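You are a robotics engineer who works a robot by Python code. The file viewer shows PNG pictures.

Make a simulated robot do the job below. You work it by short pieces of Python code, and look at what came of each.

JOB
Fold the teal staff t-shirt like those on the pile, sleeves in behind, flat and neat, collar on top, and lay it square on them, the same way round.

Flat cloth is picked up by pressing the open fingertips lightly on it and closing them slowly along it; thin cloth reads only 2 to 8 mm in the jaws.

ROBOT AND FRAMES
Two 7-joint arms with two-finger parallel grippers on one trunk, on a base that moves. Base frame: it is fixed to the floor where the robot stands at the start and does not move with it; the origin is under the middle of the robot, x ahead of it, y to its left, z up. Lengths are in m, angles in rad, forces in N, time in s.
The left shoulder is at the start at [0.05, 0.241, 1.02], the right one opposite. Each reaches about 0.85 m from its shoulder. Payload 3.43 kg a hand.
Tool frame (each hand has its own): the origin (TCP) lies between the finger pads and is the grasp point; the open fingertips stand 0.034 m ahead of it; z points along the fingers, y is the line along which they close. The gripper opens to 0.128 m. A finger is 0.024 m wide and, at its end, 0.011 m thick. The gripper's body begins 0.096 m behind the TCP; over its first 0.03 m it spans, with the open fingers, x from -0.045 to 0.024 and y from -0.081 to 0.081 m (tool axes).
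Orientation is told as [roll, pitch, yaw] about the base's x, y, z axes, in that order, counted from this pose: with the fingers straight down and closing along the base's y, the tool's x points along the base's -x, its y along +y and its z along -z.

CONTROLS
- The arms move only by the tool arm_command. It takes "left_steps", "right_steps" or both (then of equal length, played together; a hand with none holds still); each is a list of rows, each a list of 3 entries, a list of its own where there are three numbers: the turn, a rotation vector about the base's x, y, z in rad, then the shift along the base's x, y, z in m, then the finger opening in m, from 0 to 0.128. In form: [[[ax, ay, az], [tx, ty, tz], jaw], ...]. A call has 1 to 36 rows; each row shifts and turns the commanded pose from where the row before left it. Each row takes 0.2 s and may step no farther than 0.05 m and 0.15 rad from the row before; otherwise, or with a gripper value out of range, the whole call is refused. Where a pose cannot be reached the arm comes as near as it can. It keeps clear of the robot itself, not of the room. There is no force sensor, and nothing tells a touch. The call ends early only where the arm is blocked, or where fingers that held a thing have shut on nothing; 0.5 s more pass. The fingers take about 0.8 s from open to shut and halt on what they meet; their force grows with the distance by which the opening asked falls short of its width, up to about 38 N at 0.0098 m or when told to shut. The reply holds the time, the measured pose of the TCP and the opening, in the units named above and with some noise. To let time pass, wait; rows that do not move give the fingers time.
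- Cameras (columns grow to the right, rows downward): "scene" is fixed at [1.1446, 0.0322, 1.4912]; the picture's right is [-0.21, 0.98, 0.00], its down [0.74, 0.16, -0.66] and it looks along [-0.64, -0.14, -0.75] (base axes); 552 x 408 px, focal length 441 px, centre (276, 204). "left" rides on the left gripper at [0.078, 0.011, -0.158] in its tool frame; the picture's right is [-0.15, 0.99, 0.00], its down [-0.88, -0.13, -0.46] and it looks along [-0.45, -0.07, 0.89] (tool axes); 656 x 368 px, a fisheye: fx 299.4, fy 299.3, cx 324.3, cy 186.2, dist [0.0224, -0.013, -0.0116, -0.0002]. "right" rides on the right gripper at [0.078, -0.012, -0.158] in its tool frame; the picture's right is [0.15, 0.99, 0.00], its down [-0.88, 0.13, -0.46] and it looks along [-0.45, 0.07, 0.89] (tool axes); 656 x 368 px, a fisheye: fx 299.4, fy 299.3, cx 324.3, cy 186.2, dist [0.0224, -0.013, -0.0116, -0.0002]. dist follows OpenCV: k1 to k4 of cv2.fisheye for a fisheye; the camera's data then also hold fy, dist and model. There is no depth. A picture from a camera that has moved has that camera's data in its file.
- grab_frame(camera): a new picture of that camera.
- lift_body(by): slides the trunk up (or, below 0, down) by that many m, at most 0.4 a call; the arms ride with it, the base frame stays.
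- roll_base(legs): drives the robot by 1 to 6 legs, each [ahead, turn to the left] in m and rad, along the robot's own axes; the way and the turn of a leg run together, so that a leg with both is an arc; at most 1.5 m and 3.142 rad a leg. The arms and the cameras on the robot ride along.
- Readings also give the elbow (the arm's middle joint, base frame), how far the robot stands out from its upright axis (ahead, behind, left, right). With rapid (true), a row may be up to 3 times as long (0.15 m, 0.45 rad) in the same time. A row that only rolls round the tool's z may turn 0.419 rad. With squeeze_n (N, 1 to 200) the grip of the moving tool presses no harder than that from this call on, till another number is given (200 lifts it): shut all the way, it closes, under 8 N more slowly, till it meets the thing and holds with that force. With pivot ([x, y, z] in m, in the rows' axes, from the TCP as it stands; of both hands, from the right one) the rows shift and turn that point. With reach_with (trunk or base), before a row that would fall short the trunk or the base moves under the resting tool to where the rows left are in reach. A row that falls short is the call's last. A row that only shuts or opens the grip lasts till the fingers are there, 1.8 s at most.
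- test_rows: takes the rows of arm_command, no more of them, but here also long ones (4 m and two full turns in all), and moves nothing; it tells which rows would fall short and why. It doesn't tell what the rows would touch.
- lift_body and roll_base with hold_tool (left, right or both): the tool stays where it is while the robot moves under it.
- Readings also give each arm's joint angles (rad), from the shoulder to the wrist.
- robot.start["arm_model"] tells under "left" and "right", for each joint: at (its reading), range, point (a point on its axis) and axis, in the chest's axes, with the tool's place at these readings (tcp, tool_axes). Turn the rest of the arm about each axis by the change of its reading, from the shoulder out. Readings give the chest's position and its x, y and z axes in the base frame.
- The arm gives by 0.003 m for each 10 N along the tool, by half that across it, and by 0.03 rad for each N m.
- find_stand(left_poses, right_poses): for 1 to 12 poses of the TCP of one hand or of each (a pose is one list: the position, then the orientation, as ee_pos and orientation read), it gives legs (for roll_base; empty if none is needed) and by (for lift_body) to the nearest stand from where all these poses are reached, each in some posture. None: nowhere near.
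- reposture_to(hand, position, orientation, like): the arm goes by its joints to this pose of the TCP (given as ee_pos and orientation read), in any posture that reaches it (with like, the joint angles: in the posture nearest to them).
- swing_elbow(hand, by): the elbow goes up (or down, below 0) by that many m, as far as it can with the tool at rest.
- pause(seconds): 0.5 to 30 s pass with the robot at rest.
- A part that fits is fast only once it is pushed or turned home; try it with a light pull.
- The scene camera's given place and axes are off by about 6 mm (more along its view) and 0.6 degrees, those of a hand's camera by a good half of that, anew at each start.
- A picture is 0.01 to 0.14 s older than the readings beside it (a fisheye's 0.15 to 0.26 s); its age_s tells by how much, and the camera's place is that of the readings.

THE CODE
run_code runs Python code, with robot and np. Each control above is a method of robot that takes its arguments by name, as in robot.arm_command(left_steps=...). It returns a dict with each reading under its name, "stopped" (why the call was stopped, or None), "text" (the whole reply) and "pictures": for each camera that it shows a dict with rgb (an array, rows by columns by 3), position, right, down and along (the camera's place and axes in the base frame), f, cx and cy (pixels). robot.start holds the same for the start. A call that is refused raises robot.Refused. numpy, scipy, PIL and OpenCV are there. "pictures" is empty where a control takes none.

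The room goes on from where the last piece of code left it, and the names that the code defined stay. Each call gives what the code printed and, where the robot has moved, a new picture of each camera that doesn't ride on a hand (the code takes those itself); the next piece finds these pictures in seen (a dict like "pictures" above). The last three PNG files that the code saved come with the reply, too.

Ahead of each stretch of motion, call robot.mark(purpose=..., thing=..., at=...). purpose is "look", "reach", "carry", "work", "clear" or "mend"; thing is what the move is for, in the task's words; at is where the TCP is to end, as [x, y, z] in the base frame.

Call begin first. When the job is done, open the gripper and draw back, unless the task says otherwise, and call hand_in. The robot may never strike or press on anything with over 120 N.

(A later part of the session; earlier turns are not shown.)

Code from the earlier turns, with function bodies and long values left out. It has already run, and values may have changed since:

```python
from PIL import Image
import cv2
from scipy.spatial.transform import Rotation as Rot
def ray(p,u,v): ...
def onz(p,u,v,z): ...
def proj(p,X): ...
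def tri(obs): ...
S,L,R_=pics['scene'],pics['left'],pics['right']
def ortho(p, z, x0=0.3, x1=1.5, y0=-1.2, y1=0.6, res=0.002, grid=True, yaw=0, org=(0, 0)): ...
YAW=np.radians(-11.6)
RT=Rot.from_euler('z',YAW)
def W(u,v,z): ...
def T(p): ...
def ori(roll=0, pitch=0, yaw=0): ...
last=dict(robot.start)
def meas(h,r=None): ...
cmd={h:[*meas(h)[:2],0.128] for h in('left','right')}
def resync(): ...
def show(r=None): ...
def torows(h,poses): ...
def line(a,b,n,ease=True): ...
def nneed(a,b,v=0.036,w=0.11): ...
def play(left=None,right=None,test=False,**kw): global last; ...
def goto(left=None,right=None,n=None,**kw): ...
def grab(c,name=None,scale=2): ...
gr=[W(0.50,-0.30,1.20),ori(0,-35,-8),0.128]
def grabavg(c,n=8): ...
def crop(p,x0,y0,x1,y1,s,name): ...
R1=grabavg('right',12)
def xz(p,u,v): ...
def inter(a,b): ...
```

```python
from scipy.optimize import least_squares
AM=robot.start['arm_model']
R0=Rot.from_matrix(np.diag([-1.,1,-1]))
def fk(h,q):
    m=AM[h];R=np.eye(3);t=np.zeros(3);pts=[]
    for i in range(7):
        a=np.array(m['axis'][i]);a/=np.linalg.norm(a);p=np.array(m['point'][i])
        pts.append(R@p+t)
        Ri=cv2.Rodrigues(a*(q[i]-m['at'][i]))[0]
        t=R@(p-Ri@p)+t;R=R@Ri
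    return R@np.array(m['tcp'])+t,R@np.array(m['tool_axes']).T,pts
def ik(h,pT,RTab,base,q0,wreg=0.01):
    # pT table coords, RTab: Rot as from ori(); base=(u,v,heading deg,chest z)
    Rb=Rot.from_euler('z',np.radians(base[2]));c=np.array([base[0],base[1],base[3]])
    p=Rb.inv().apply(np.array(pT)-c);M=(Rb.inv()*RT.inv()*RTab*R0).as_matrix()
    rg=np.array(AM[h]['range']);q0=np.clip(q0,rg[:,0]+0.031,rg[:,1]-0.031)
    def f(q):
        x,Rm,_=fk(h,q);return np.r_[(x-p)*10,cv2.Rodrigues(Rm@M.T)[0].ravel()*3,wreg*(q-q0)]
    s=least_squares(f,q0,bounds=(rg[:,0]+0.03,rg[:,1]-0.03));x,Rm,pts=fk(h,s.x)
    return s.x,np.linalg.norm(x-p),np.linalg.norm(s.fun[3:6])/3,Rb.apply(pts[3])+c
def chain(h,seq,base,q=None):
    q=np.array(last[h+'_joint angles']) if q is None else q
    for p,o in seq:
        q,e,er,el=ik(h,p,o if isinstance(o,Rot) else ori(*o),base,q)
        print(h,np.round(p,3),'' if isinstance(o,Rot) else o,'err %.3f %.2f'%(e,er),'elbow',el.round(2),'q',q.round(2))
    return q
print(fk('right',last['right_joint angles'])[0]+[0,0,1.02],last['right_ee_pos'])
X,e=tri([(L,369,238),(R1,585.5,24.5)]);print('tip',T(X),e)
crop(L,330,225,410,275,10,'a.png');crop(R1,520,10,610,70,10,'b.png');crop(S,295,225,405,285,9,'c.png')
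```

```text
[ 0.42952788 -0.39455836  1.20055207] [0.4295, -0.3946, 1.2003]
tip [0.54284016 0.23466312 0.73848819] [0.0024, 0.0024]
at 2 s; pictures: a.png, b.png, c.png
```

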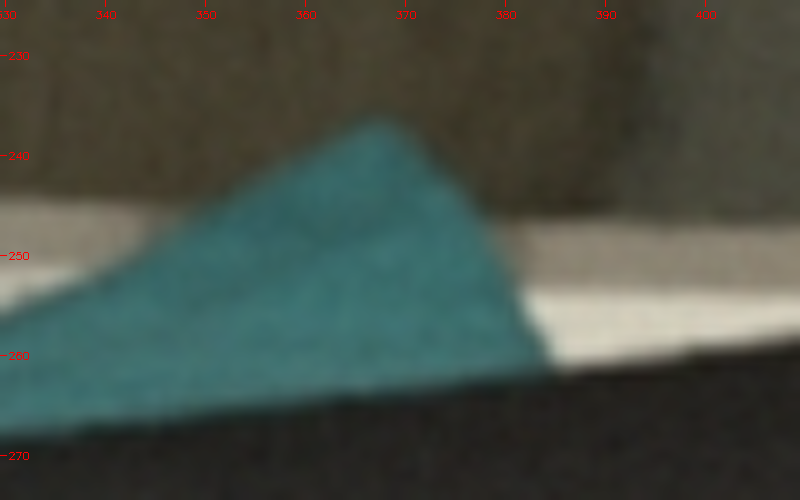

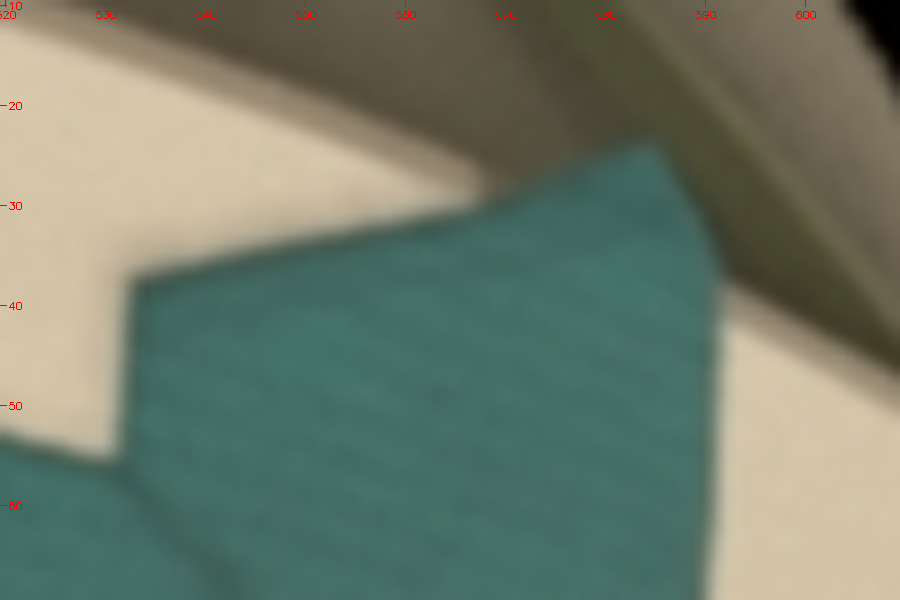

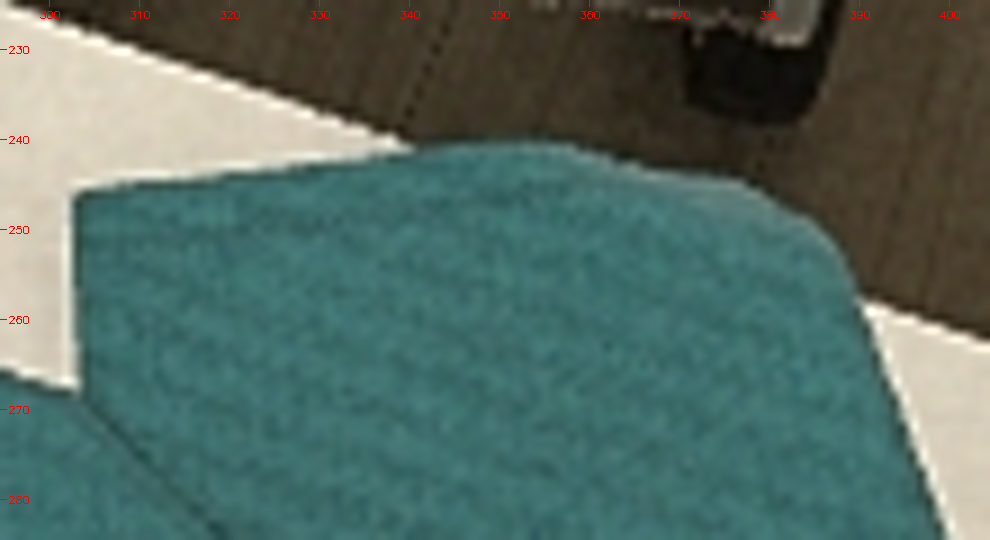

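```python
def O(yaw,fwd=0,left=0):
    # yaw about vertical first, then lean: fingers toward +u by fwd, toward +v by left (deg)
    return RT*Rot.from_euler('x',np.radians(left))*Rot.from_euler('y',-np.radians(fwd))*Rot.from_euler('z',np.radians(yaw))
def zdir(R): return T((R*R0).apply([0,0,1]))
ZT=0.756
def tcp(tip,R): return np.array(tip)-0.034*zdir(R)
def tp(tip,*a): R=O(*a);return (tcp(tip,R),R)
B1=(0.10,-0.07,0,1.02);B2=(0.385,-0.07,0,1.02)
q=chain('left',[tp((0.45,0.15,0.95),30,20),tp((0.5,0.2,0.85),60,40),tp((0.52,0.225,0.77),90,60),tp((0.558,0.225,0.757),90,60),tp((0.48,0.225,0.79),90,40),tp((0.40,0.225,0.83),90,20),tp((0.5,0.225,0.95),90,10),tp((0.595,0.225,0.97),90,0)],B1)
q=chain('left',[tp((0.595,0.225,0.97),90,0),tp((0.72,0.225,0.9),90,-25),tp((0.81,0.225,0.77),90,-45),tp((0.95,0.225,0.9),90,0),tp((1.09,0.22,0.757),50,25)],B2,q)
q=chain('right',[tp((0.6,-0.28,1.0),-45,15),tp((0.69,-0.28,0.757),-90,0),tp((0.51,-0.28,0.78),-90,0),tp((0.595,-0.28,0.84),-90,-15)],B1)
q=chain('right',[tp((0.595,-0.28,0.84),-90,-15),tp((0.68,-0.28,0.77),-90,-45),tp((0.96,-0.28,0.757),-90,0)],B2,q)
```

```text
left [0.438 0.15  0.982]  err 0.000 0.00 elbow [0.26 0.43 1.15] q [ 2.43  1.05 -1.72  2.33 -1.19  1.61 -1.35]
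left [0.478 0.2   0.876]  err 0.034 0.08 elbow [0.22 0.47 1.07] q [ 2.24  1.34 -2.02  2.48 -1.87  1.31 -0.92]
left [0.491 0.225 0.787]  err 0.046 0.13 elbow [0.09 0.47 0.97] q [ 2.1   1.87 -2.54  2.48 -2.83  0.69 -0.47]
left [0.529 0.225 0.774]  err 0.029 0.13 elbow [0.16 0.48 1.01] q [ 2.13  1.59 -2.54  2.48 -2.83  0.86 -0.21]
left [0.458 0.225 0.816]  err 0.049 0.11 elbow [0.17 0.48 1.02] q [ 2.1   1.56 -2.15  2.48 -2.1   1.14 -0.55]
left [0.388 0.225 0.862]  err 0.035 0.09 elbow [0.18 0.48 1.04] q [ 2.36  1.5  -2.    2.48 -1.45  1.58 -0.6 ]
left [0.494 0.225 0.983]  err 0.000 0.00 elbow [0.26 0.44 1.13] q [ 2.41  1.1  -1.88  1.99 -1.19  1.71 -0.7 ]
left [0.595 0.225 1.004]  err 0.000 0.00 elbow [0.34 0.37 1.16] q [ 2.23  0.75 -1.89  1.36 -1.14  1.81 -0.99]
left [0.595 0.225 1.004]  err 0.000 0.00 elbow [0.46 0.47 1.12] q [ 2.93  1.3  -2.02  2.33 -0.71  1.95 -0.45]
left [0.734 0.225 0.931]  err 0.000 0.00 elbow [0.59 0.4  1.15] q [ 2.33  0.9  -2.18  1.75 -0.85  1.85 -0.84]
left [0.834 0.225 0.794]  err 0.000 0.00 elbow [0.72 0.29 1.05] q [ 1.73  0.43 -2.27  0.86 -0.8   1.98 -1.29]
left [0.95  0.225 0.934]  err 0.000 0.00 elbow [0.67 0.33 1.16] q [ 2.15  0.57 -2.16  1.11 -1.04  1.58 -1.17]
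left [1.076 0.22  0.788]  err 0.000 0.00 elbow [0.7  0.32 1.08] q [ 1.83  0.55 -2.17  1.08 -1.36  0.89 -1.76]
right [ 0.591 -0.28   1.033]  err 0.000 0.00 elbow [ 0.32 -0.49  1.21] q [ 2.43  0.67 -1.99  1.61 -1.12  1.54 -1.52]
right [ 0.69  -0.28   0.791]  err 0.000 0.00 elbow [ 0.43 -0.42  1.09] q [ 1.86  0.41 -2.13  1.1  -1.12  1.32 -1.02]
right [ 0.51  -0.28   0.814]  err 0.000 0.00 elbow [ 0.35 -0.52  1.14] q [ 2.16  0.78 -2.19  2.   -1.26  1.25 -0.53]
right [ 0.604 -0.28   0.873]  err 0.000 0.00 elbow [ 0.41 -0.44  1.13] q [ 1.99  0.48 -2.05  1.22 -0.97  1.67 -0.95]
right [ 0.604 -0.28   0.873]  err 0.000 0.00 elbow [ 0.57 -0.56  1.14] q [ 2.32  1.01 -2.01  2.45 -0.91  1.49 -0.28]
right [ 0.704 -0.28   0.794]  err 0.000 0.00 elbow [ 0.68 -0.49  1.07] q [ 1.81  0.67 -2.09  1.66 -0.81  1.71 -0.74]
right [ 0.96  -0.28   0.791]  err 0.000 0.00 elbow [ 0.71 -0.44  1.09] q [ 1.86  0.47 -2.07  1.2  -1.19  1.33 -0.95]
at 2 s; pictures: none, as the robot has not moved
```

```python
B0=(0.003,-0.001,11.5,1.02)
a=[*meas('right',robot.start)];q=np.array(robot.start['right_joint angles'])
for p,Rr,j in line(a,gr,10): q,e,er,el=ik('right',T(p),Rr,B0,q)
print(q.round(3),el.round(3),last['right_joint angles'])
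B1=(0.07,-0.13,5,1.02);B2=(0.375,-0.105,3,1.02)
q=chain('left',[tp((0.45,0.15,0.95),30,20),tp((0.5,0.2,0.85),60,40),tp((0.52,0.225,0.77),90,60),tp((0.558,0.225,0.757),90,60),tp((0.48,0.225,0.79),90,40),tp((0.40,0.225,0.83),90,15),tp((0.5,0.225,0.95),90,0),tp((0.595,0.225,0.97),90,0)],B1)
q=chain('left',[tp((0.595,0.225,0.97),90,0),tp((0.72,0.225,0.9),90,-25),tp((0.81,0.225,0.77),90,-40),tp((0.95,0.225,0.9),90,0),tp((1.09,0.22,0.757),50,25)],B2,q)
q=chain('right',[tp((0.6,-0.28,1.0),-45,15),tp((0.69,-0.28,0.757),-90,0),tp((0.51,-0.28,0.78),-90,0),tp((0.595,-0.28,0.84),-90,-15)],B1)
```

```text
[ 2.729  0.985 -1.821  1.562 -1.43   1.908 -2.333] [ 0.228 -0.454  1.19 ] [2.822, 0.965, -1.962, 1.55, -1.379, 1.848, -2.354]
left [0.438 0.15  0.982]  err 0.000 0.00 elbow [0.19 0.39 1.13] q [ 2.36  1.09 -1.77  2.17 -1.28  1.59 -1.63]
left [0.478 0.2   0.876]  err 0.000 0.00 elbow [0.13 0.42 1.04] q [ 2.1   1.44 -1.96  2.44 -2.    1.19 -1.09]
left [0.491 0.225 0.787]  err 0.015 0.06 elbow [0.06 0.42 0.99] q [ 2.15  1.7  -2.54  2.44 -2.83  0.73 -0.37]
left [0.529 0.225 0.774]  err 0.000 0.00 elbow [0.07 0.38 0.86] q [-0.18  1.02 -0.1   2.31 -2.83  0.89 -0.79]
left [0.458 0.225 0.816]  err 0.000 0.00 elbow [0.09 0.42 1.06] q [ 0.09  1.7  -0.25  2.48 -2.22  0.94 -0.51]
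left [0.391 0.225 0.863]  err 0.000 0.00 elbow [0.09 0.41 1.13] q [ 0.01  1.92  0.14  2.37 -1.4   1.22 -0.81]
left [0.5   0.225 0.984]  err 0.000 0.00 elbow [0.21 0.32 1.23] q [-0.5   2.44  0.61  1.56 -0.83  1.5  -1.21]
left [0.595 0.225 1.004]  err 0.000 0.00 elbow [0.32 0.29 1.15] q [-1.06  2.54  1.35  1.01 -1.26  1.86 -1.26]
left [0.595 0.225 1.004]  err 0.000 0.00 elbow [0.43 0.44 1.11] q [-0.2   1.82  1.01  2.25 -0.81  1.98 -0.62]
left [0.734 0.225 0.931]  err 0.000 0.00 elbow [0.57 0.37 1.16] q [-0.83  2.3   0.92  1.63 -0.87  1.87 -0.99]
left [0.832 0.225 0.796]  err 0.048 0.13 elbow [0.65 0.32 1.12] q [-1.12  2.54  0.7   1.27 -0.79  1.71 -1.27]
left [0.95  0.225 0.934]  err 0.011 0.03 elbow [0.65 0.31 1.13] q [-1.12  2.54  1.22  1.05 -1.21  1.65 -1.23]
left [1.076 0.22  0.788]  err 0.049 0.08 elbow [0.65 0.32 1.12] q [-1.12  2.54  0.71  1.28 -1.22  0.68 -1.8 ]
right [ 0.591 -0.28   1.033]  err 0.000 0.00 elbow [ 0.34 -0.51  1.22] q [ 2.42  0.59 -2.02  1.54 -1.1   1.52 -1.44]
right [ 0.69  -0.28   0.791]  err 0.000 0.00 elbow [ 0.44 -0.43  1.09] q [ 1.85  0.34 -2.17  0.99 -1.06  1.32 -0.98]
right [ 0.51  -0.28   0.814]  err 0.000 0.00 elbow [ 0.37 -0.53  1.15] q [ 2.17  0.67 -2.23  1.93 -1.2   1.19 -0.45]
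right [ 0.604 -0.28   0.873]  err 0.000 0.00 elbow [ 0.42 -0.45  1.13] q [ 1.98  0.42 -2.09  1.13 -0.92  1.66 -0.91]
at 2 s; pictures: none, as the robot has not moved
```

```python
def basepose(r=None):
    r=r or last;b=r['robot x, y, heading'];p=T([b[0],b[1],0]);return (p[0],p[1],np.degrees(b[2]-YAW),r['chest position'][2])
def simlegs(b,legs,n=20):
    u,v,h=b[0],b[1],np.radians(b[2]);out=[]
    for d,t in legs:
        for i in range(n):
            u+=d/n*np.cos(h+t/n/2);v+=d/n*np.sin(h+t/n/2);h+=t/n;out.append((u,v,h))
    return np.array(out)
def twoarcs(b,g,ratio=1):
    dh=np.radians(g[2]-b[2])
    def f(x):
        e=simlegs(b,[(x[0],x[1]),(x[0]*ratio,dh-x[1])])[-1];return [e[0]-g[0],e[1]-g[1]]
    x=least_squares(f,[0.1,0]).x;return [[float(x[0]),float(x[1])],[float(x[0]*ratio),float(dh-x[1])]]
def sweep(legs):
    b=basepose();tr=simlegs(b,legs)
    for k in('left_elbow','right_elbow','left_ee_pos','right_ee_pos'):
        l=Rot.from_euler('z',-np.radians(b[2])).apply(T(last[k])-[b[0],b[1],0])
        P=np.array([Rot.from_euler('z',h).apply(l)+[u,v,0] for u,v,h in tr]);print(k,P.min(0).round(2),P.max(0).round(2),P[-1].round(2))
legs=twoarcs(basepose(),(0.13,-0.10,0));print(legs);sweep(legs)
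def chainf(h,seq,base,q=None,n=5):
    q=np.array(last[h+'_joint angles']) if q is None else q
    p,Rm,_=fk(h,q);Rb=Rot.from_euler('z',np.radians(base[2]))
    a=[Rb.apply(p)+[base[0],base[1],base[3]],RT*Rb*Rot.from_matrix(Rm)*R0.inv(),0]
    for p,o in seq:
        els=[]
        for pp,oo,_ in line(a,[np.array(p),o,0],n):
            q,e,er,el=ik(h,pp,oo,base,q);els.append(el)
        a=[np.array(p),o,0];els=np.array(els)
        print(h,np.round(p,3),'err %.3f %.2f'%(e,er),'elbow',el.round(2),'v-range',els[:,1].min().round(2),els[:,1].max().round(2),'q',q.round(2))
    return q
B1=(0.13,-0.10,0,1.02);B2=(0.375,-0.10,0,1.02)
q=chainf('left',[tp((0.58,0.215,0.85),0,0),tp((0.58,0.215,0.757),0,0),tp((0.42,0.215,0.82),0,0),tp((0.5,0.225,0.93),0,-10),tp((0.595,0.225,0.93),0,-15)],B1)
q=chainf('left',[tp((0.595,0.225,0.93),0,-15),tp((0.7,0.225,0.88),0,-25),tp((0.78,0.225,0.77),0,-40),tp((0.95,0.225,0.9),0,0),tp((1.09,0.22,0.757),0,25)],B2,q)
q=chainf('right',[tp((0.69,-0.28,0.85),-90,0),tp((0.69,-0.28,0.757),-90,0),tp((0.51,-0.28,0.78),-90,0),tp((0.595,-0.28,0.84),-90,-15)],B1)
q=chainf('right',[tp((0.595,-0.28,0.84),-90,-15),tp((0.68,-0.28,0.77),-90,-45),tp((0.96,-0.28,0.757),-90,0)],B2,q)
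```

```text
[[0.08922742677572758, -1.6242045578830795], [0.08922742677572758, 1.4227463646517373]]
left_elbow [ 0.2  -0.23  1.23] [0.52 0.39 1.23] [0.37 0.27 1.23]
right_elbow [-0.39 -0.6   1.2 ] [ 0.25 -0.23  1.2 ] [ 0.25 -0.58  1.2 ]
left_ee_pos [ 0.19 -0.33  1.05] [0.42 0.11 1.05] [ 0.42 -0.03  1.05]
right_ee_pos [-0.26 -0.66  1.2 ] [ 0.56 -0.34  1.2 ] [ 0.56 -0.49  1.2 ]
left [0.58  0.215 0.884] err 0.000 0.00 elbow [0.34 0.4  1.09] v-range 0.3 0.4 q [ 1.99  1.03 -1.79  1.76 -1.34  1.67 -2.42]
left [0.58  0.215 0.791] err 0.000 0.00 elbow [0.35 0.4  1.06] v-range 0.4 0.4 q [ 1.83  1.05 -1.87  1.82 -1.47  1.46 -2.4 ]
left [0.42  0.215 0.854] err 0.000 0.00 elbow [0.23 0.45 1.04] v-range 0.41 0.45 q [ 2.07  1.44 -1.79  2.39 -1.33  1.71 -2.18]
left [0.506 0.225 0.963] err 0.000 0.00 elbow [0.32 0.4  1.11] v-range 0.4 0.44 q [ 2.14  1.07 -1.73  1.78 -1.1   1.98 -2.36]
left [0.604 0.225 0.963] err 0.000 0.00 elbow [0.39 0.34 1.13] v-range 0.34 0.4 q [ 2.09  0.75 -1.88  1.23 -1.11  1.97 -2.65]
left [0.604 0.225 0.963] err 0.000 0.00 elbow [0.47 0.44 1.11] v-range 0.36 0.44 q [ 2.82  1.3  -2.27  2.22 -0.81  1.98 -2.19]
left [0.714 0.225 0.911] err 0.000 0.00 elbow [0.56 0.39 1.15] v-range 0.39 0.43 q [ 2.39  0.97 -2.31  1.8  -0.89  1.81 -2.49]
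left [0.802 0.225 0.796] err 0.000 0.00 elbow [0.68 0.3  1.09] v-range 0.3 0.38 q [ 1.88  0.58 -2.37  1.13 -0.81  1.82 -2.83]
left [0.95  0.225 0.934] err 0.000 0.00 elbow [0.66 0.29 1.16] v-range 0.29 0.3 q [ 2.15  0.57 -2.23  1.02 -1.    1.58 -2.85]
left [1.076 0.22  0.788] err 0.000 0.00 elbow [0.69 0.29 1.07] v-range 0.29 0.3 q [ 1.78  0.57 -2.11  0.98 -1.35  0.92 -2.75]
right [ 0.69  -0.28   0.884] err 0.000 0.00 elbow [ 0.44 -0.45  1.14] v-range -0.58 -0.45 q [ 2.02  0.42 -2.04  1.22 -1.09  1.48 -0.9 ]
right [ 0.69  -0.28   0.791] err 0.000 0.00 elbow [ 0.46 -0.46  1.09] v-range -0.46 -0.45 q [ 1.87  0.44 -2.06  1.28 -1.2   1.32 -0.85]
right [ 0.51  -0.28   0.814] err 0.000 0.00 elbow [ 0.39 -0.55  1.12] v-range -0.55 -0.48 q [ 2.06  0.78 -2.04  2.11 -1.32  1.31 -0.36]
right [ 0.604 -0.28   0.873] err 0.000 0.00 elbow [ 0.44 -0.47  1.14] v-range -0.54 -0.47 q [ 2.04  0.49 -2.07  1.38 -0.93  1.6  -0.83]
right [ 0.604 -0.28   0.873] err 0.000 0.00 elbow [ 0.59 -0.57  1.15] v-range -0.57 -0.49 q [ 2.26  0.88 -1.96  2.39 -0.9   1.43 -0.23]
right [ 0.704 -0.28   0.794] err 0.000 0.00 elbow [ 0.69 -0.49  1.07] v-range -0.56 -0.49 q [ 1.81  0.56 -2.1   1.6  -0.75  1.68 -0.73]
right [ 0.96  -0.28   0.791] err 0.000 0.00 elbow [ 0.71 -0.44  1.09] v-range -0.49 -0.44 q [ 1.85  0.37 -2.1   1.12 -1.14  1.32 -0.95]
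at 2 s; pictures: none, as the robot has not moved
```

```python
def threelegs(b,g,arc=0.03):
    dh=np.radians(g[2]-b[2])
    mk=lambda x:[[arc,float(x[1])],[float(x[0]),0.],[arc,float(dh-x[1])]]
    def f(x):
        e=simlegs(b,mk(x))[-1];return [e[0]-g[0],e[1]-g[1]]
    return mk(least_squares(f,[0.1,np.arctan2(g[1]-b[1],g[0]-b[0])-np.radians(b[2])]).x)
legs=threelegs(basepose(),(0.13,-0.10,0));print(legs);sweep(legs)
robot.mark(purpose='reach',thing='the teal staff t-shirt',at=W(0.56,-0.49,1.2).tolist())
last=robot.roll_base(legs=legs);resync();show();print(last['text'][:200])
R2=grabavg('right',10);L2=grabavg('left',4)
Image.fromarray(R2['rgb']).resize((1312,736),Image.LANCZOS).save('a.png')
Image.fromarray(ortho(R2,0.80,x0=0.7,x1=1.3,y0=-0.95,y1=-0.4,res=0.0007,yaw=YAW)).save('b.png')
```

```text
[[0.03, -1.0229867634169665], [0.1076271000324448, 0.0], [0.03, 0.8215285701856243]]
left_elbow [ 0.18 -0.01  1.23] [0.53 0.4  1.23] [0.37 0.27 1.23]
right_elbow [-0.25 -0.6   1.2 ] [ 0.25 -0.42  1.2 ] [ 0.25 -0.58  1.2 ]
left_ee_pos [ 0.28 -0.25  1.05] [0.43 0.12 1.05] [ 0.42 -0.03  1.05]
right_ee_pos [ 0.03 -0.67  1.2 ] [ 0.56 -0.32  1.2 ] [ 0.56 -0.49  1.2 ]
left T [ 0.426  -0.0308  1.0468] rpy [ 0.   0.  -0.4] gap 0.1279 err [0. 0. 0.] elbow [0.37 0.26 1.23] q [2.407, 0.473, -1.593, 1.855, -0.752, 1.695, -1.71]
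right T [ 0.5531 -0.5003  1.2007] rpy [  0.1 -35.1 -20.1] gap 0.1279 err [0. 0. 0.] elbow [ 0.24 -0.59  1.2 ] q [2.822, 0.969, -1.957, 1.553, -1.381, 1.848, -2.354]
base [ 0.129 -0.101] -0.5 chest [0.1054, -0.1249, 1.0197] out [0.48, 0.28, 0.42, 0.56] clock 8.2 stopped None
clock: 8.2
left_ee_pos: [0.4111, -0.1158, 1.0468]
left_orientation: [0.0, 0.0, -0.209]
left_finger_gap: 0.1279
left_joint angles: [2.407, 0.473, -1.593, 1.855, -0.752, 1.695, -1.71]
left_elbow: [0.418
at 8 s; pictures: scene, a.png, b.png
```

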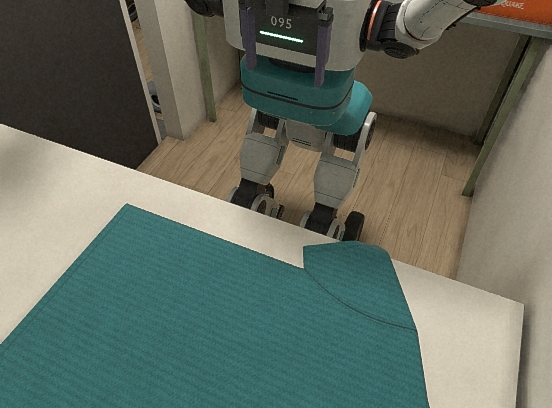

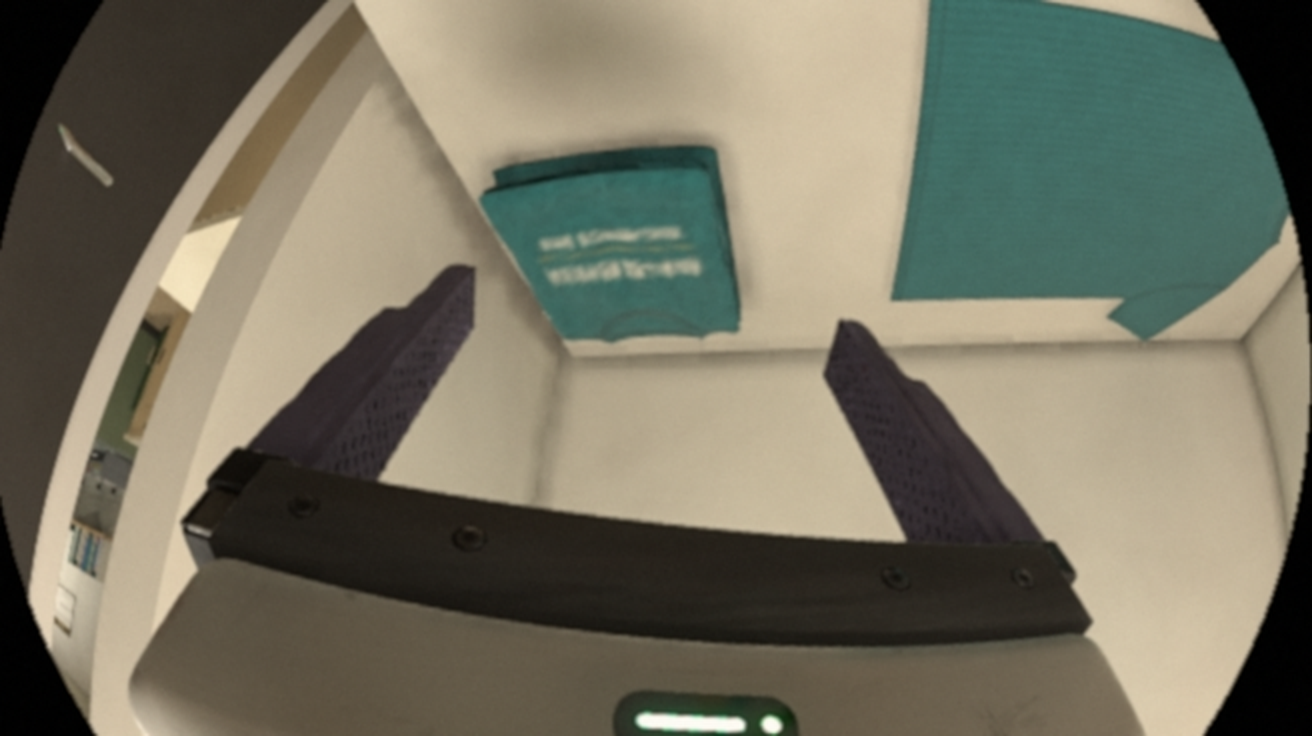

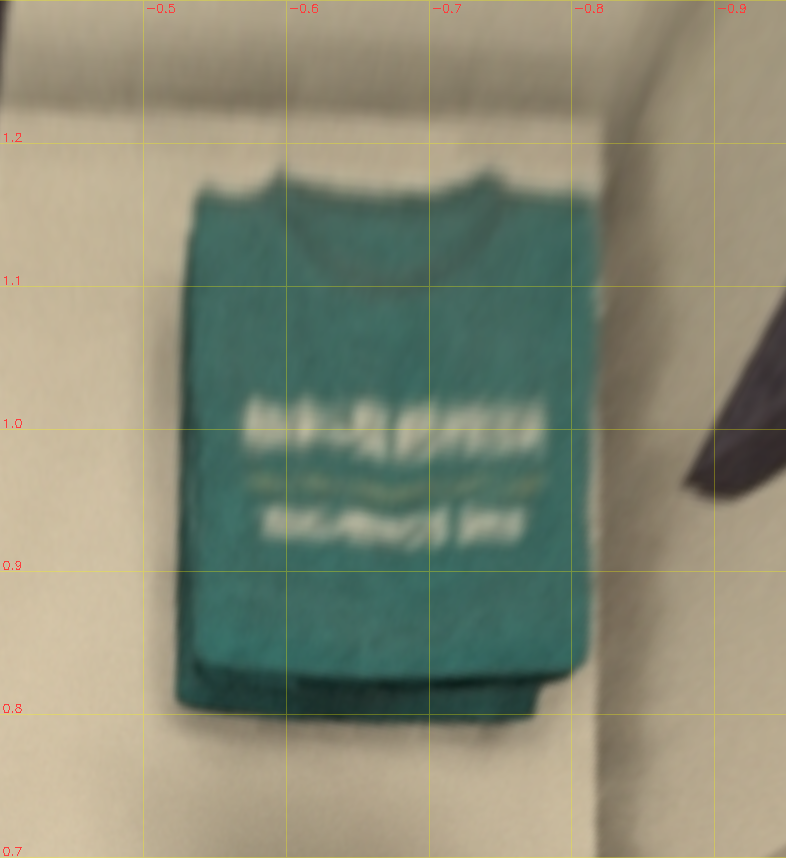

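```python
def P(tip,yaw,fwd=0,left=0,jaw=0.0):
    R=O(yaw,fwd,left);return [RT.apply(tcp(tip,R)),R,jaw]
def tipof(h,r=None):
    p,R,g=meas(h,r);return T(p)+0.034*zdir(R)
gl=P((0.582,0.213,0.83),0,0,0,0.06);gr=P((0.69,-0.281,0.83),-90,0,0,0.05)
goto(gl,gr,test=True)
robot.mark(purpose='reach',thing='near sleeve and hem corner of the teal staff t-shirt',at=gl[0].tolist())
goto(gl,gr);show()
L3=grabavg('left',5);R3=grabavg('right',5);S3=grabavg('scene',5)
def save(p,n,s=2): Image.fromarray(p['rgb']).resize((p['rgb'].shape[1]*s,p['rgb'].shape[0]*s),Image.LANCZOS).save(n)
save(L3,'a.png');save(R3,'b.png');save(S3,'c.png')
```

```text
every row is in reach
left T [0.5823 0.2133 0.8641] rpy [-0.1  0.2 -0.2] gap 0.06 err [0.0004 0.0003 0.0001] elbow [0.34 0.4  1.09] q [2.011, 1.037, -1.883, 1.772, -1.339, 1.597, -2.431]
right T [ 0.6904 -0.2799  0.8644] rpy [ -0.1  -0.1 -89.8] gap 0.0499 err [0.0006 0.001  0.0004] elbow [ 0.44 -0.45  1.14] q [2.014, 0.393, -2.096, 1.208, -1.063, 1.422, -0.918]
base [ 0.129 -0.101] -0.5 chest [0.1055, -0.1247, 1.0193] out [0.63, 0.28, 0.57, 0.42] clock 11.2 stopped None
at 11 s; pictures: scene, a.png, b.png, c.png
```

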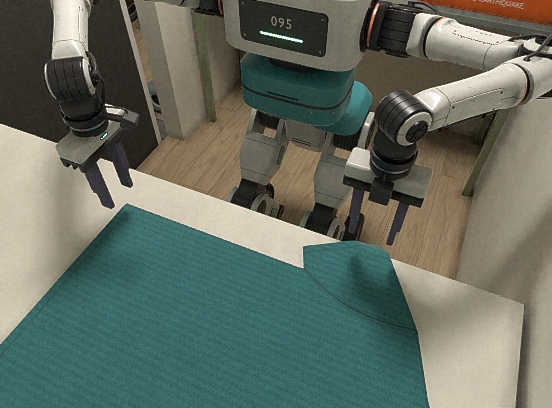

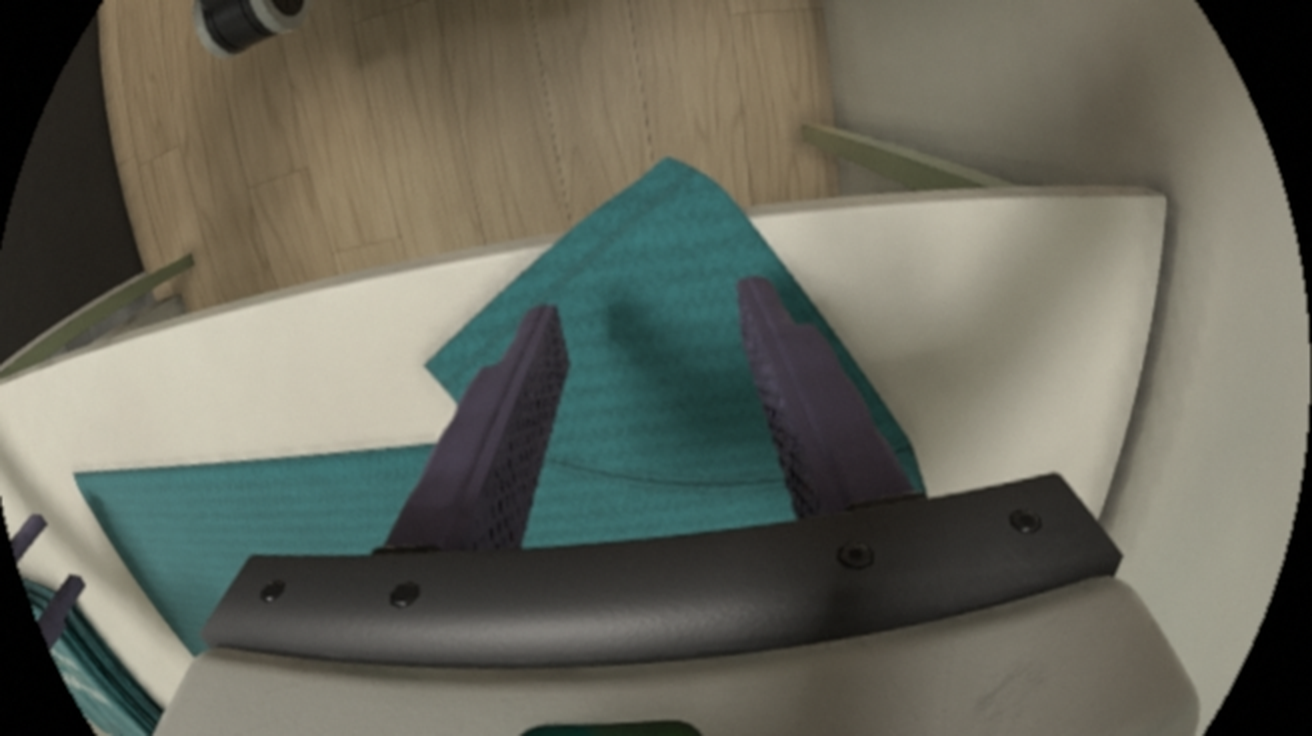

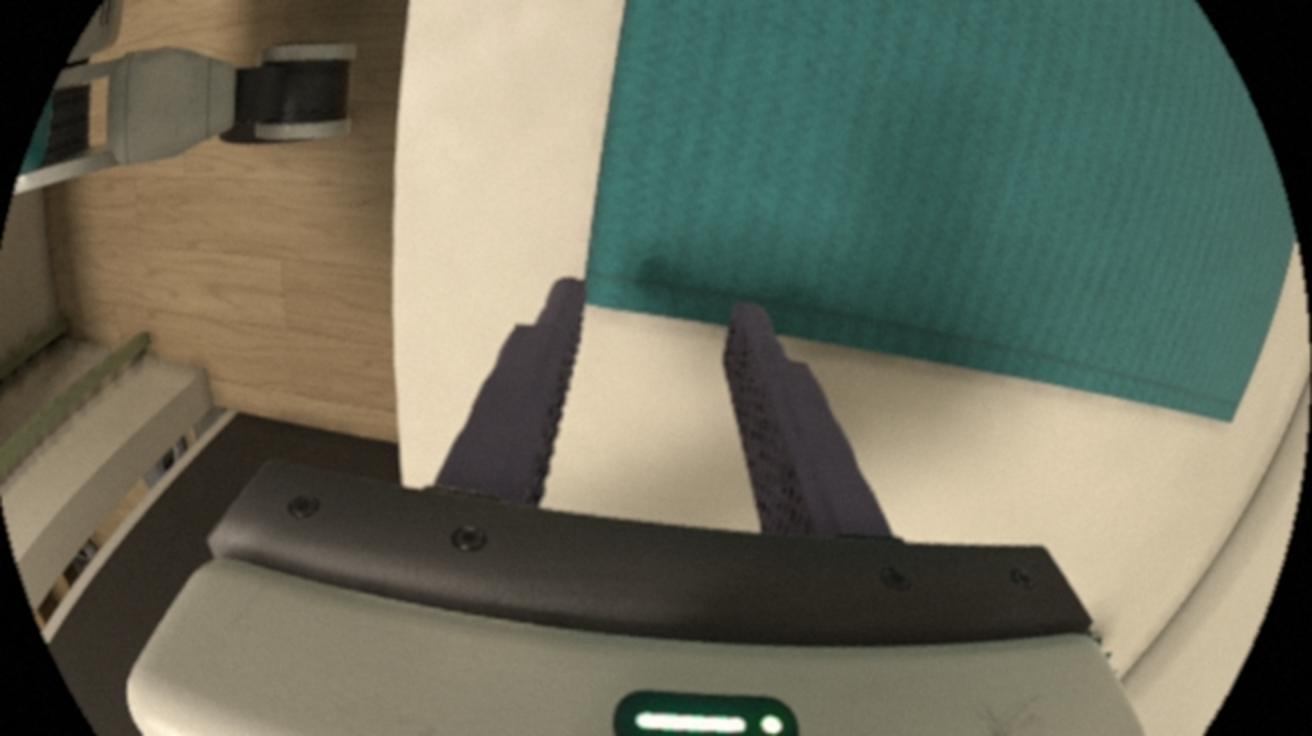

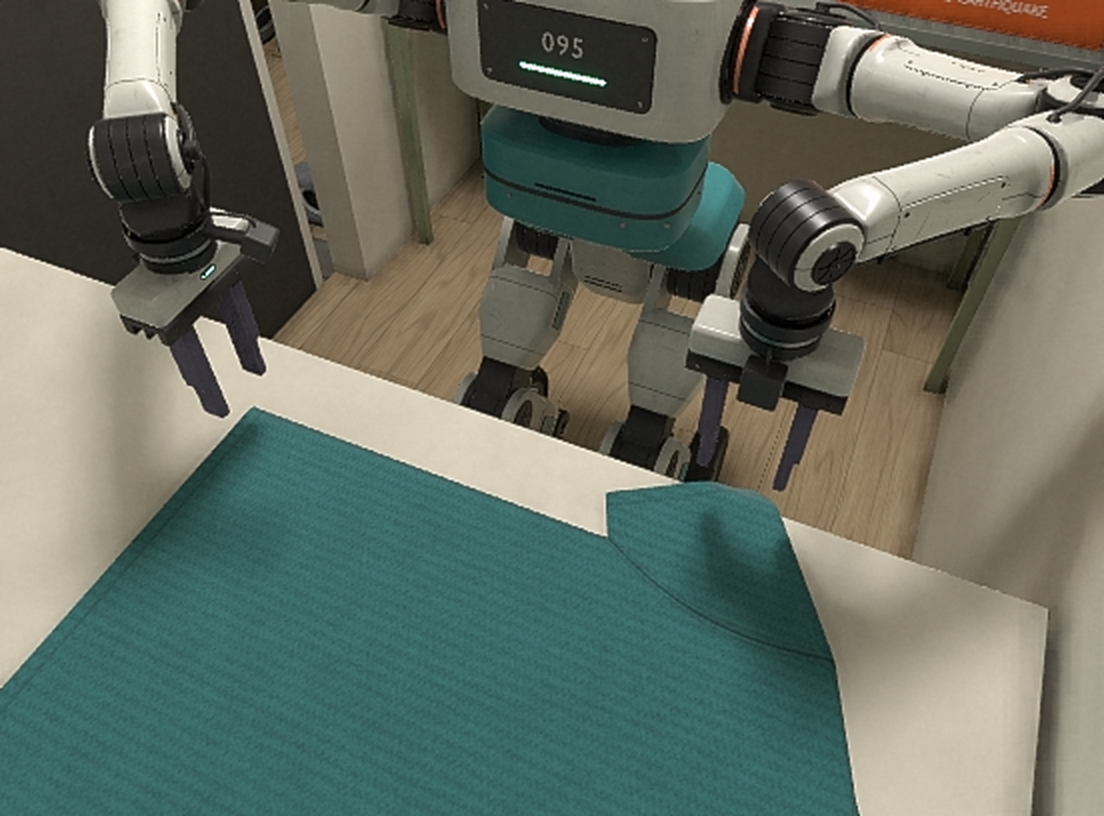

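```python
views=dict(S=(S,'scene'),L=(L,'left'),R=(R_,'right'),R1=(R1,'right'),R2=(R2,'right'),L3=(L3,'left'),R3=(R3,'right'))
h2=lambda x,y:((x+0.5)/2-0.5,(y+0.5)/2-0.5)
obs={'H':{'S':h2(253,406),'R':h2(407,447),'R1':h2(688,52),'L3':h2(74,473),'R3':h2(585,303)},
'H2':{'R1':h2(677,325),'R2':h2(891,299),'R3':h2(1232,422)},
'A':{'S':(303.6,268.3),'R1':(531.7,56)},
'C1':{'S':(303,246),'R1':(532.3,37.2),'L3':h2(425,366)},
'Sh':{'S':h2(834,660),'R1':h2(1177,176),'L3':h2(911,447)},
'TL':{'S':h2(1049,609),'R':h2(1116,556),'L3':h2(1167,198)},
'TR':{'L':h2(18,415),'R':h2(20,200),'R1':h2(207,28)},
'C2':{'L':(367.5,236),'R1':(584.5,23),'L3':h2(669,155)},
'FC1':{'R1':h2(902,359),'R2':h2(1108,317)},'FC2':{'R1':h2(948,385),'R2':h2(1145,341)},
'PR':{'R1':(148.3,101),'R':(16,215.5),'R2':h2(480,196)},
'PL':{'R1':(240.5,98.5),'R':(89,261),'R2':h2(706,169)}}
CAL={k:np.zeros(6) for k in('scene','left','right')}
def fix(p,c,x=None):
    x=CAL[c] if x is None else x
    M=np.array([p['right'],p['down'],p['along']]).T;M2=M@Rot.from_rotvec(x[:3]).as_matrix()
    q=dict(p);q['right'],q['down'],q['along']=M2.T;q['position']=np.array(p['position'])+M@x[3:];return q
names=list(obs);X0=np.array([tri([(views[v][0],*uv) for v,uv in obs[n].items()])[0] for n in names])
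flat=['H','H2','A','C1','Sh','FC1','FC2']
def res(x):
    cal=dict(scene=x[:6],left=x[6:12],right=x[12:18]);zc=x[18];X=x[19:].reshape(-1,3);r=[]
    V={k:fix(p,c,cal[c]) for k,(p,c) in views.items()}
    for n,Xi in zip(names,X):
        for v,uv in obs[n].items(): r+=list((proj(V[v],Xi)[0]-uv)/0.7)
        if n in flat: r.append((Xi[2]-zc)/0.0005)
        if n in('TL','TR'): r.append((Xi[2]-zc+0.002)/0.002)
    r+=list(x[:3]/0.007)+list(x[3:6]/0.005)
    for o in(6,12): r+=list(x[o:o+3]/0.004)+list(x[o+3:o+6]/0.0025)
    return np.array(r)
s=least_squares(res,np.r_[np.zeros(18),0.756,X0.ravel()],loss='soft_l1')
x=s.x;CAL=dict(scene=x[:6],left=x[6:12],right=x[12:18]);print({k:v.round(4) for k,v in CAL.items()},'zc',x[18],'sd',np.sqrt(np.linalg.inv(s.jac.T@s.jac)[18,18]),np.sqrt(np.mean(s.fun**2)))
for n,Xi in zip(names,x[19:].reshape(-1,3)): print(n,T(Xi).round(4))
Image.fromarray(ortho(fix(L3,'left'),x[18],x0=0.5,x1=0.75,y0=0.05,y1=0.4,res=0.0004,yaw=YAW)).save('a.png')
```

```text
{'scene': array([ 0.0017, -0.0025,  0.0002, -0.0064, -0.0008,  0.0095]), 'left': array([ 0.0004, -0.0092, -0.0031, -0.001 ,  0.0004,  0.0021]), 'right': array([-0.0032, -0.0036,  0.002 , -0.0009,  0.0004, -0.0035])} zc 0.7632372517194259 sd 0.0026742688964463855 0.6334353589141556
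H [ 0.6612 -0.3029  0.7632]
H2 [ 1.1581 -0.3074  0.7633]
A [0.6632 0.1122 0.7632]
C1 [0.6154 0.0909 0.7633]
Sh [0.7018 0.3382 0.7632]
TL [0.5704 0.5077 0.7595]
TR [ 0.562  -0.8456  0.7606]
C2 [0.5374 0.2259 0.7422]
FC1 [1.2198 0.0973 0.7633]
FC2 [1.3043 0.2265 0.7633]
PR [ 0.8221 -0.8013  0.8136]
PL [ 0.8284 -0.5375  0.8118]
at 11 s; pictures: a.png
```

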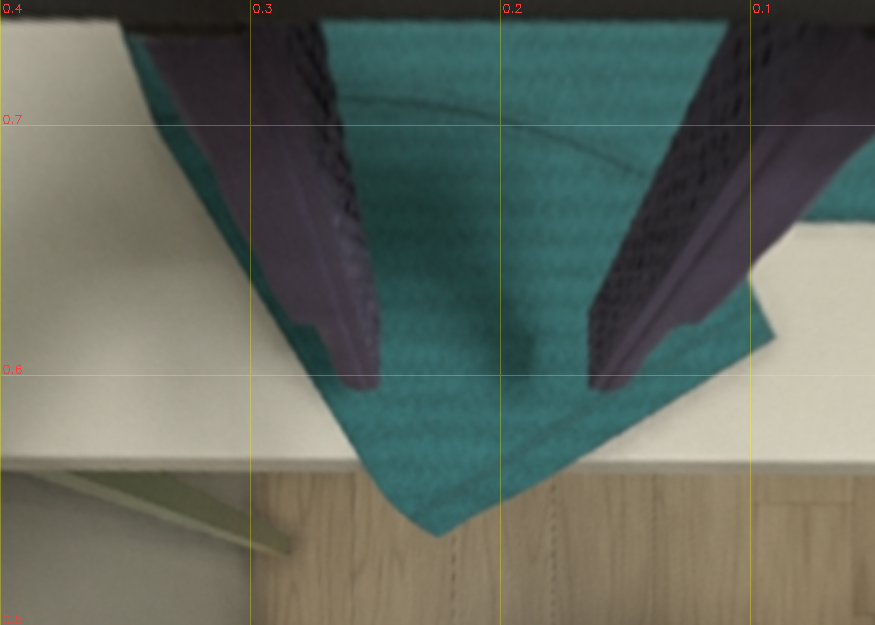

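```python
gl=P((0.581,0.209,0.7605),0,0,0,0.06);gr=P((0.692,-0.286,0.7605),-90,0,0,0.05)
robot.mark(purpose='reach',thing='near sleeve and hem corner of the teal staff t-shirt',at=gl[0].tolist())
ml=P((0.581,0.209,0.772),0,0,0,0.06);mr=P((0.692,-0.286,0.772),-90,0,0,0.05)
play(line(cmd['left'],ml,3,False)+line(ml,gl,3,False),line(cmd['right'],mr,3,False)+line(mr,gr,3,False));show()
print(tipof('left'),tipof('right'))
save(grabavg('left',3),'a.png');save(grabavg('right',3),'b.png')
```

```text
left T [0.5812 0.2092 0.7965] rpy [ 0.   0.  -0.2] gap 0.06 err [0.0002 0.0002 0.002 ] elbow [0.35 0.4  1.07] q [1.899, 1.04, -1.953, 1.815, -1.433, 1.438, -2.402]
right T [ 0.6923 -0.2855  0.797 ] rpy [  0.2  -0.1 -89.7] gap 0.0499 err [0.0003 0.0004 0.0025] elbow [ 0.45 -0.45  1.11] q [1.916, 0.403, -2.152, 1.244, -1.114, 1.283, -0.904]
base [ 0.129 -0.101] -0.5 chest [0.1051, -0.1246, 1.0205] out [0.63, 0.28, 0.57, 0.42] clock 12.9 stopped None
[0.58119734 0.20923962 0.7625    ] [ 0.69235625 -0.28560247  0.76300022]
at 13 s; pictures: scene, a.png, b.png
```

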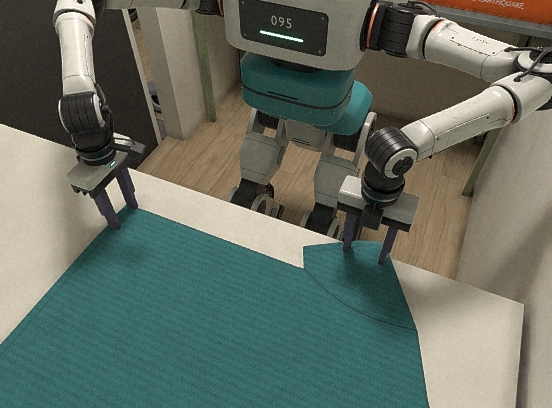

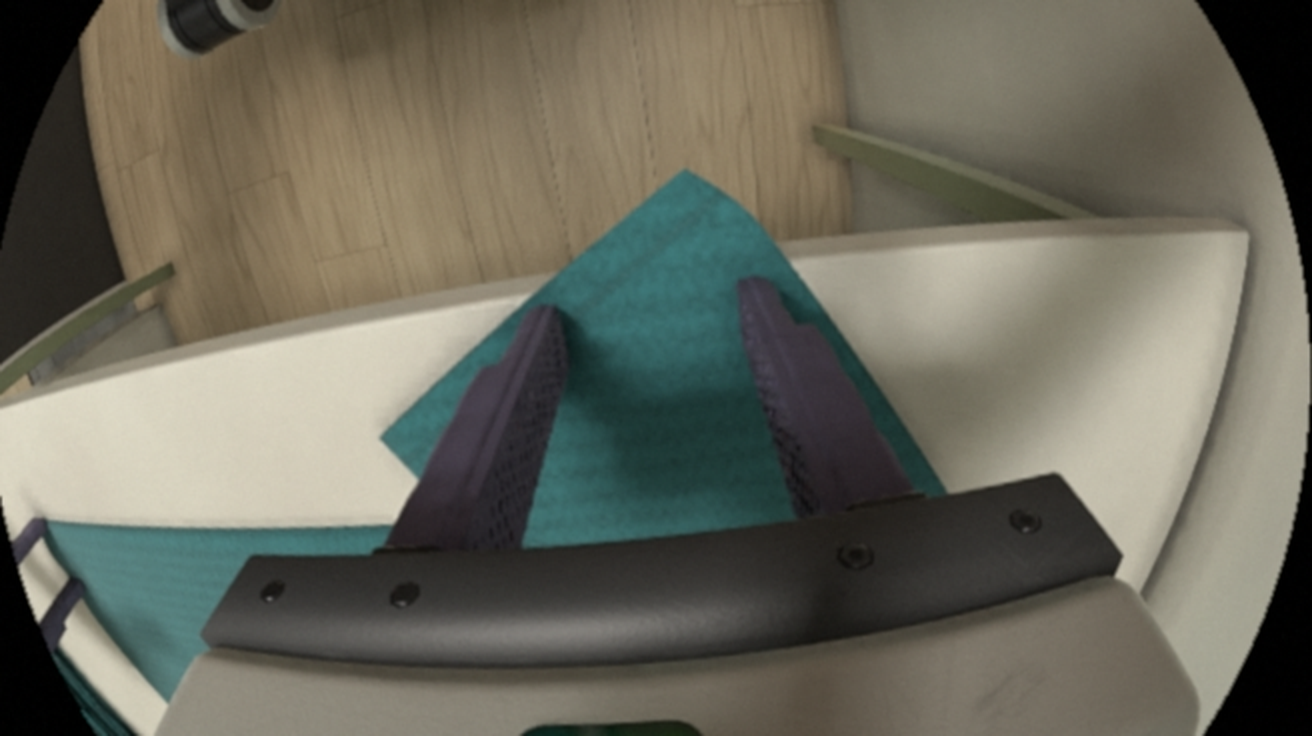

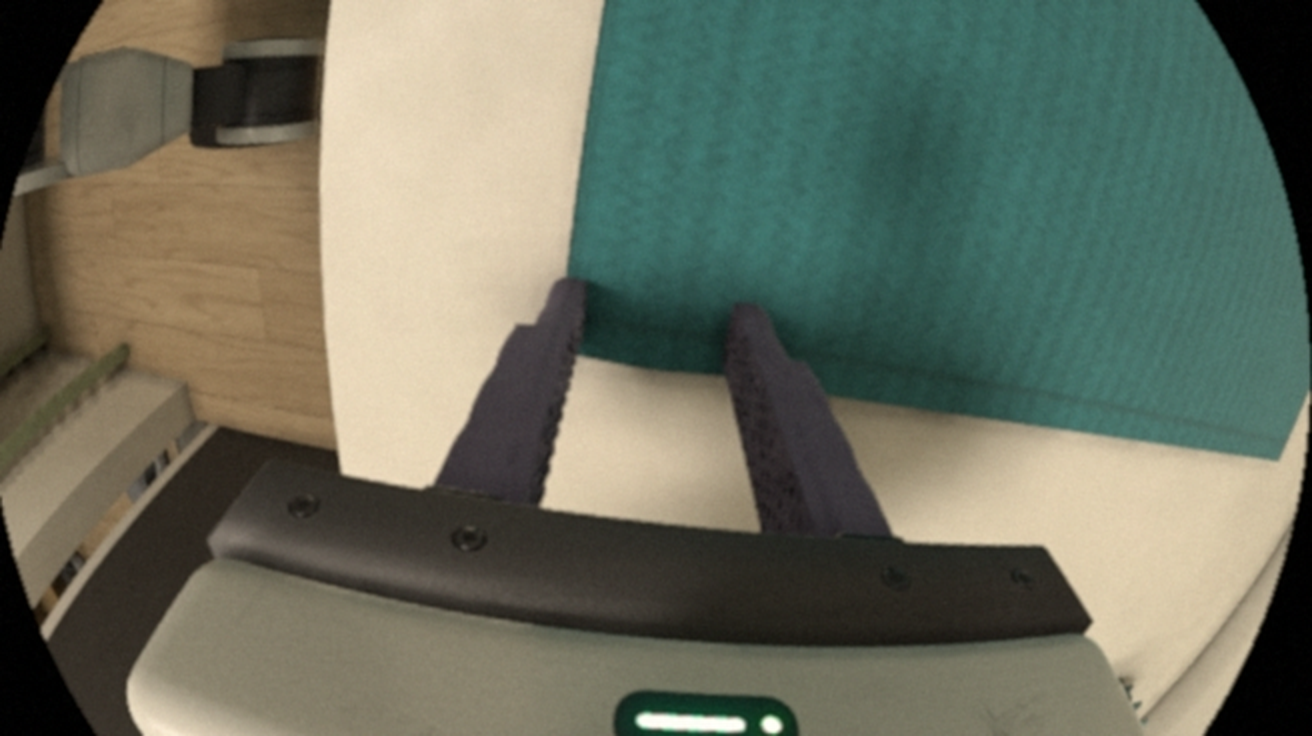

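```python
def fresh():
    global last
    r=robot.grab_frame(camera='scene')
    if 'left_ee_pos' in r: last=r
    return r
r=fresh();print(r.keys());show()
def closing(h,n=8,shift=np.zeros(3)):
    p,R,j=cmd[h];js=list(np.linspace(j,0.012,n)[1:])+[0,0,0]
    return [[p+RT.apply(shift)*(j-x)/j,R,x] for x in js]
ez=[meas(h)[0][2]-cmd[h][0][2] for h in cmd]
if min(ez)>0.001:
    robot.mark(purpose='work',thing='pinch the sleeve and hem corner of the teal staff t-shirt',at=cmd['left'][0].tolist())
    play(closing('left',9),closing('right',9));show()
    save(grabavg('left',3),'a.png');save(grabavg('right',3),'b.png');save(grabavg('scene',3),'c.png')
```

```text
dict_keys(['stopped', 'text', 'taken', 'pictures'])
left T [0.5812 0.2092 0.7965] rpy [ 0.   0.  -0.2] gap 0.06 err [0.0002 0.0002 0.002 ] elbow [0.35 0.4  1.07] q [1.899, 1.04, -1.953, 1.815, -1.433, 1.438, -2.402]
right T [ 0.6923 -0.2855  0.797 ] rpy [  0.2  -0.1 -89.7] gap 0.0499 err [0.0003 0.0004 0.0025] elbow [ 0.45 -0.45  1.11] q [1.916, 0.403, -2.152, 1.244, -1.114, 1.283, -0.904]
base [ 0.129 -0.101] -0.5 chest [0.1051, -0.1246, 1.0205] out [0.63, 0.28, 0.57, 0.42] clock 12.9 stopped None
left T [0.5817 0.209  0.7965] rpy [-0.  -0.4 -0.2] gap 0.0053 err [ 0.0007 -0.0001  0.002 ] elbow [0.35 0.4  1.07] q [1.897, 1.044, -1.95, 1.82, -1.44, 1.436, -2.398]
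right T [ 0.6921 -0.2849  0.7971] rpy [  0.3   0.3 -89.9] gap 0.0046 err [0.0003 0.001  0.0026] elbow [ 0.45 -0.45  1.11] q [1.915, 0.408, -2.143, 1.248, -1.117, 1.283, -0.901]
base [ 0.129 -0.101] -0.5 chest [0.1052, -0.1247, 1.0203] out [0.63, 0.28, 0.57, 0.42] clock 41.2 stopped None
at 41 s; pictures: scene, a.png, b.png, c.png
```

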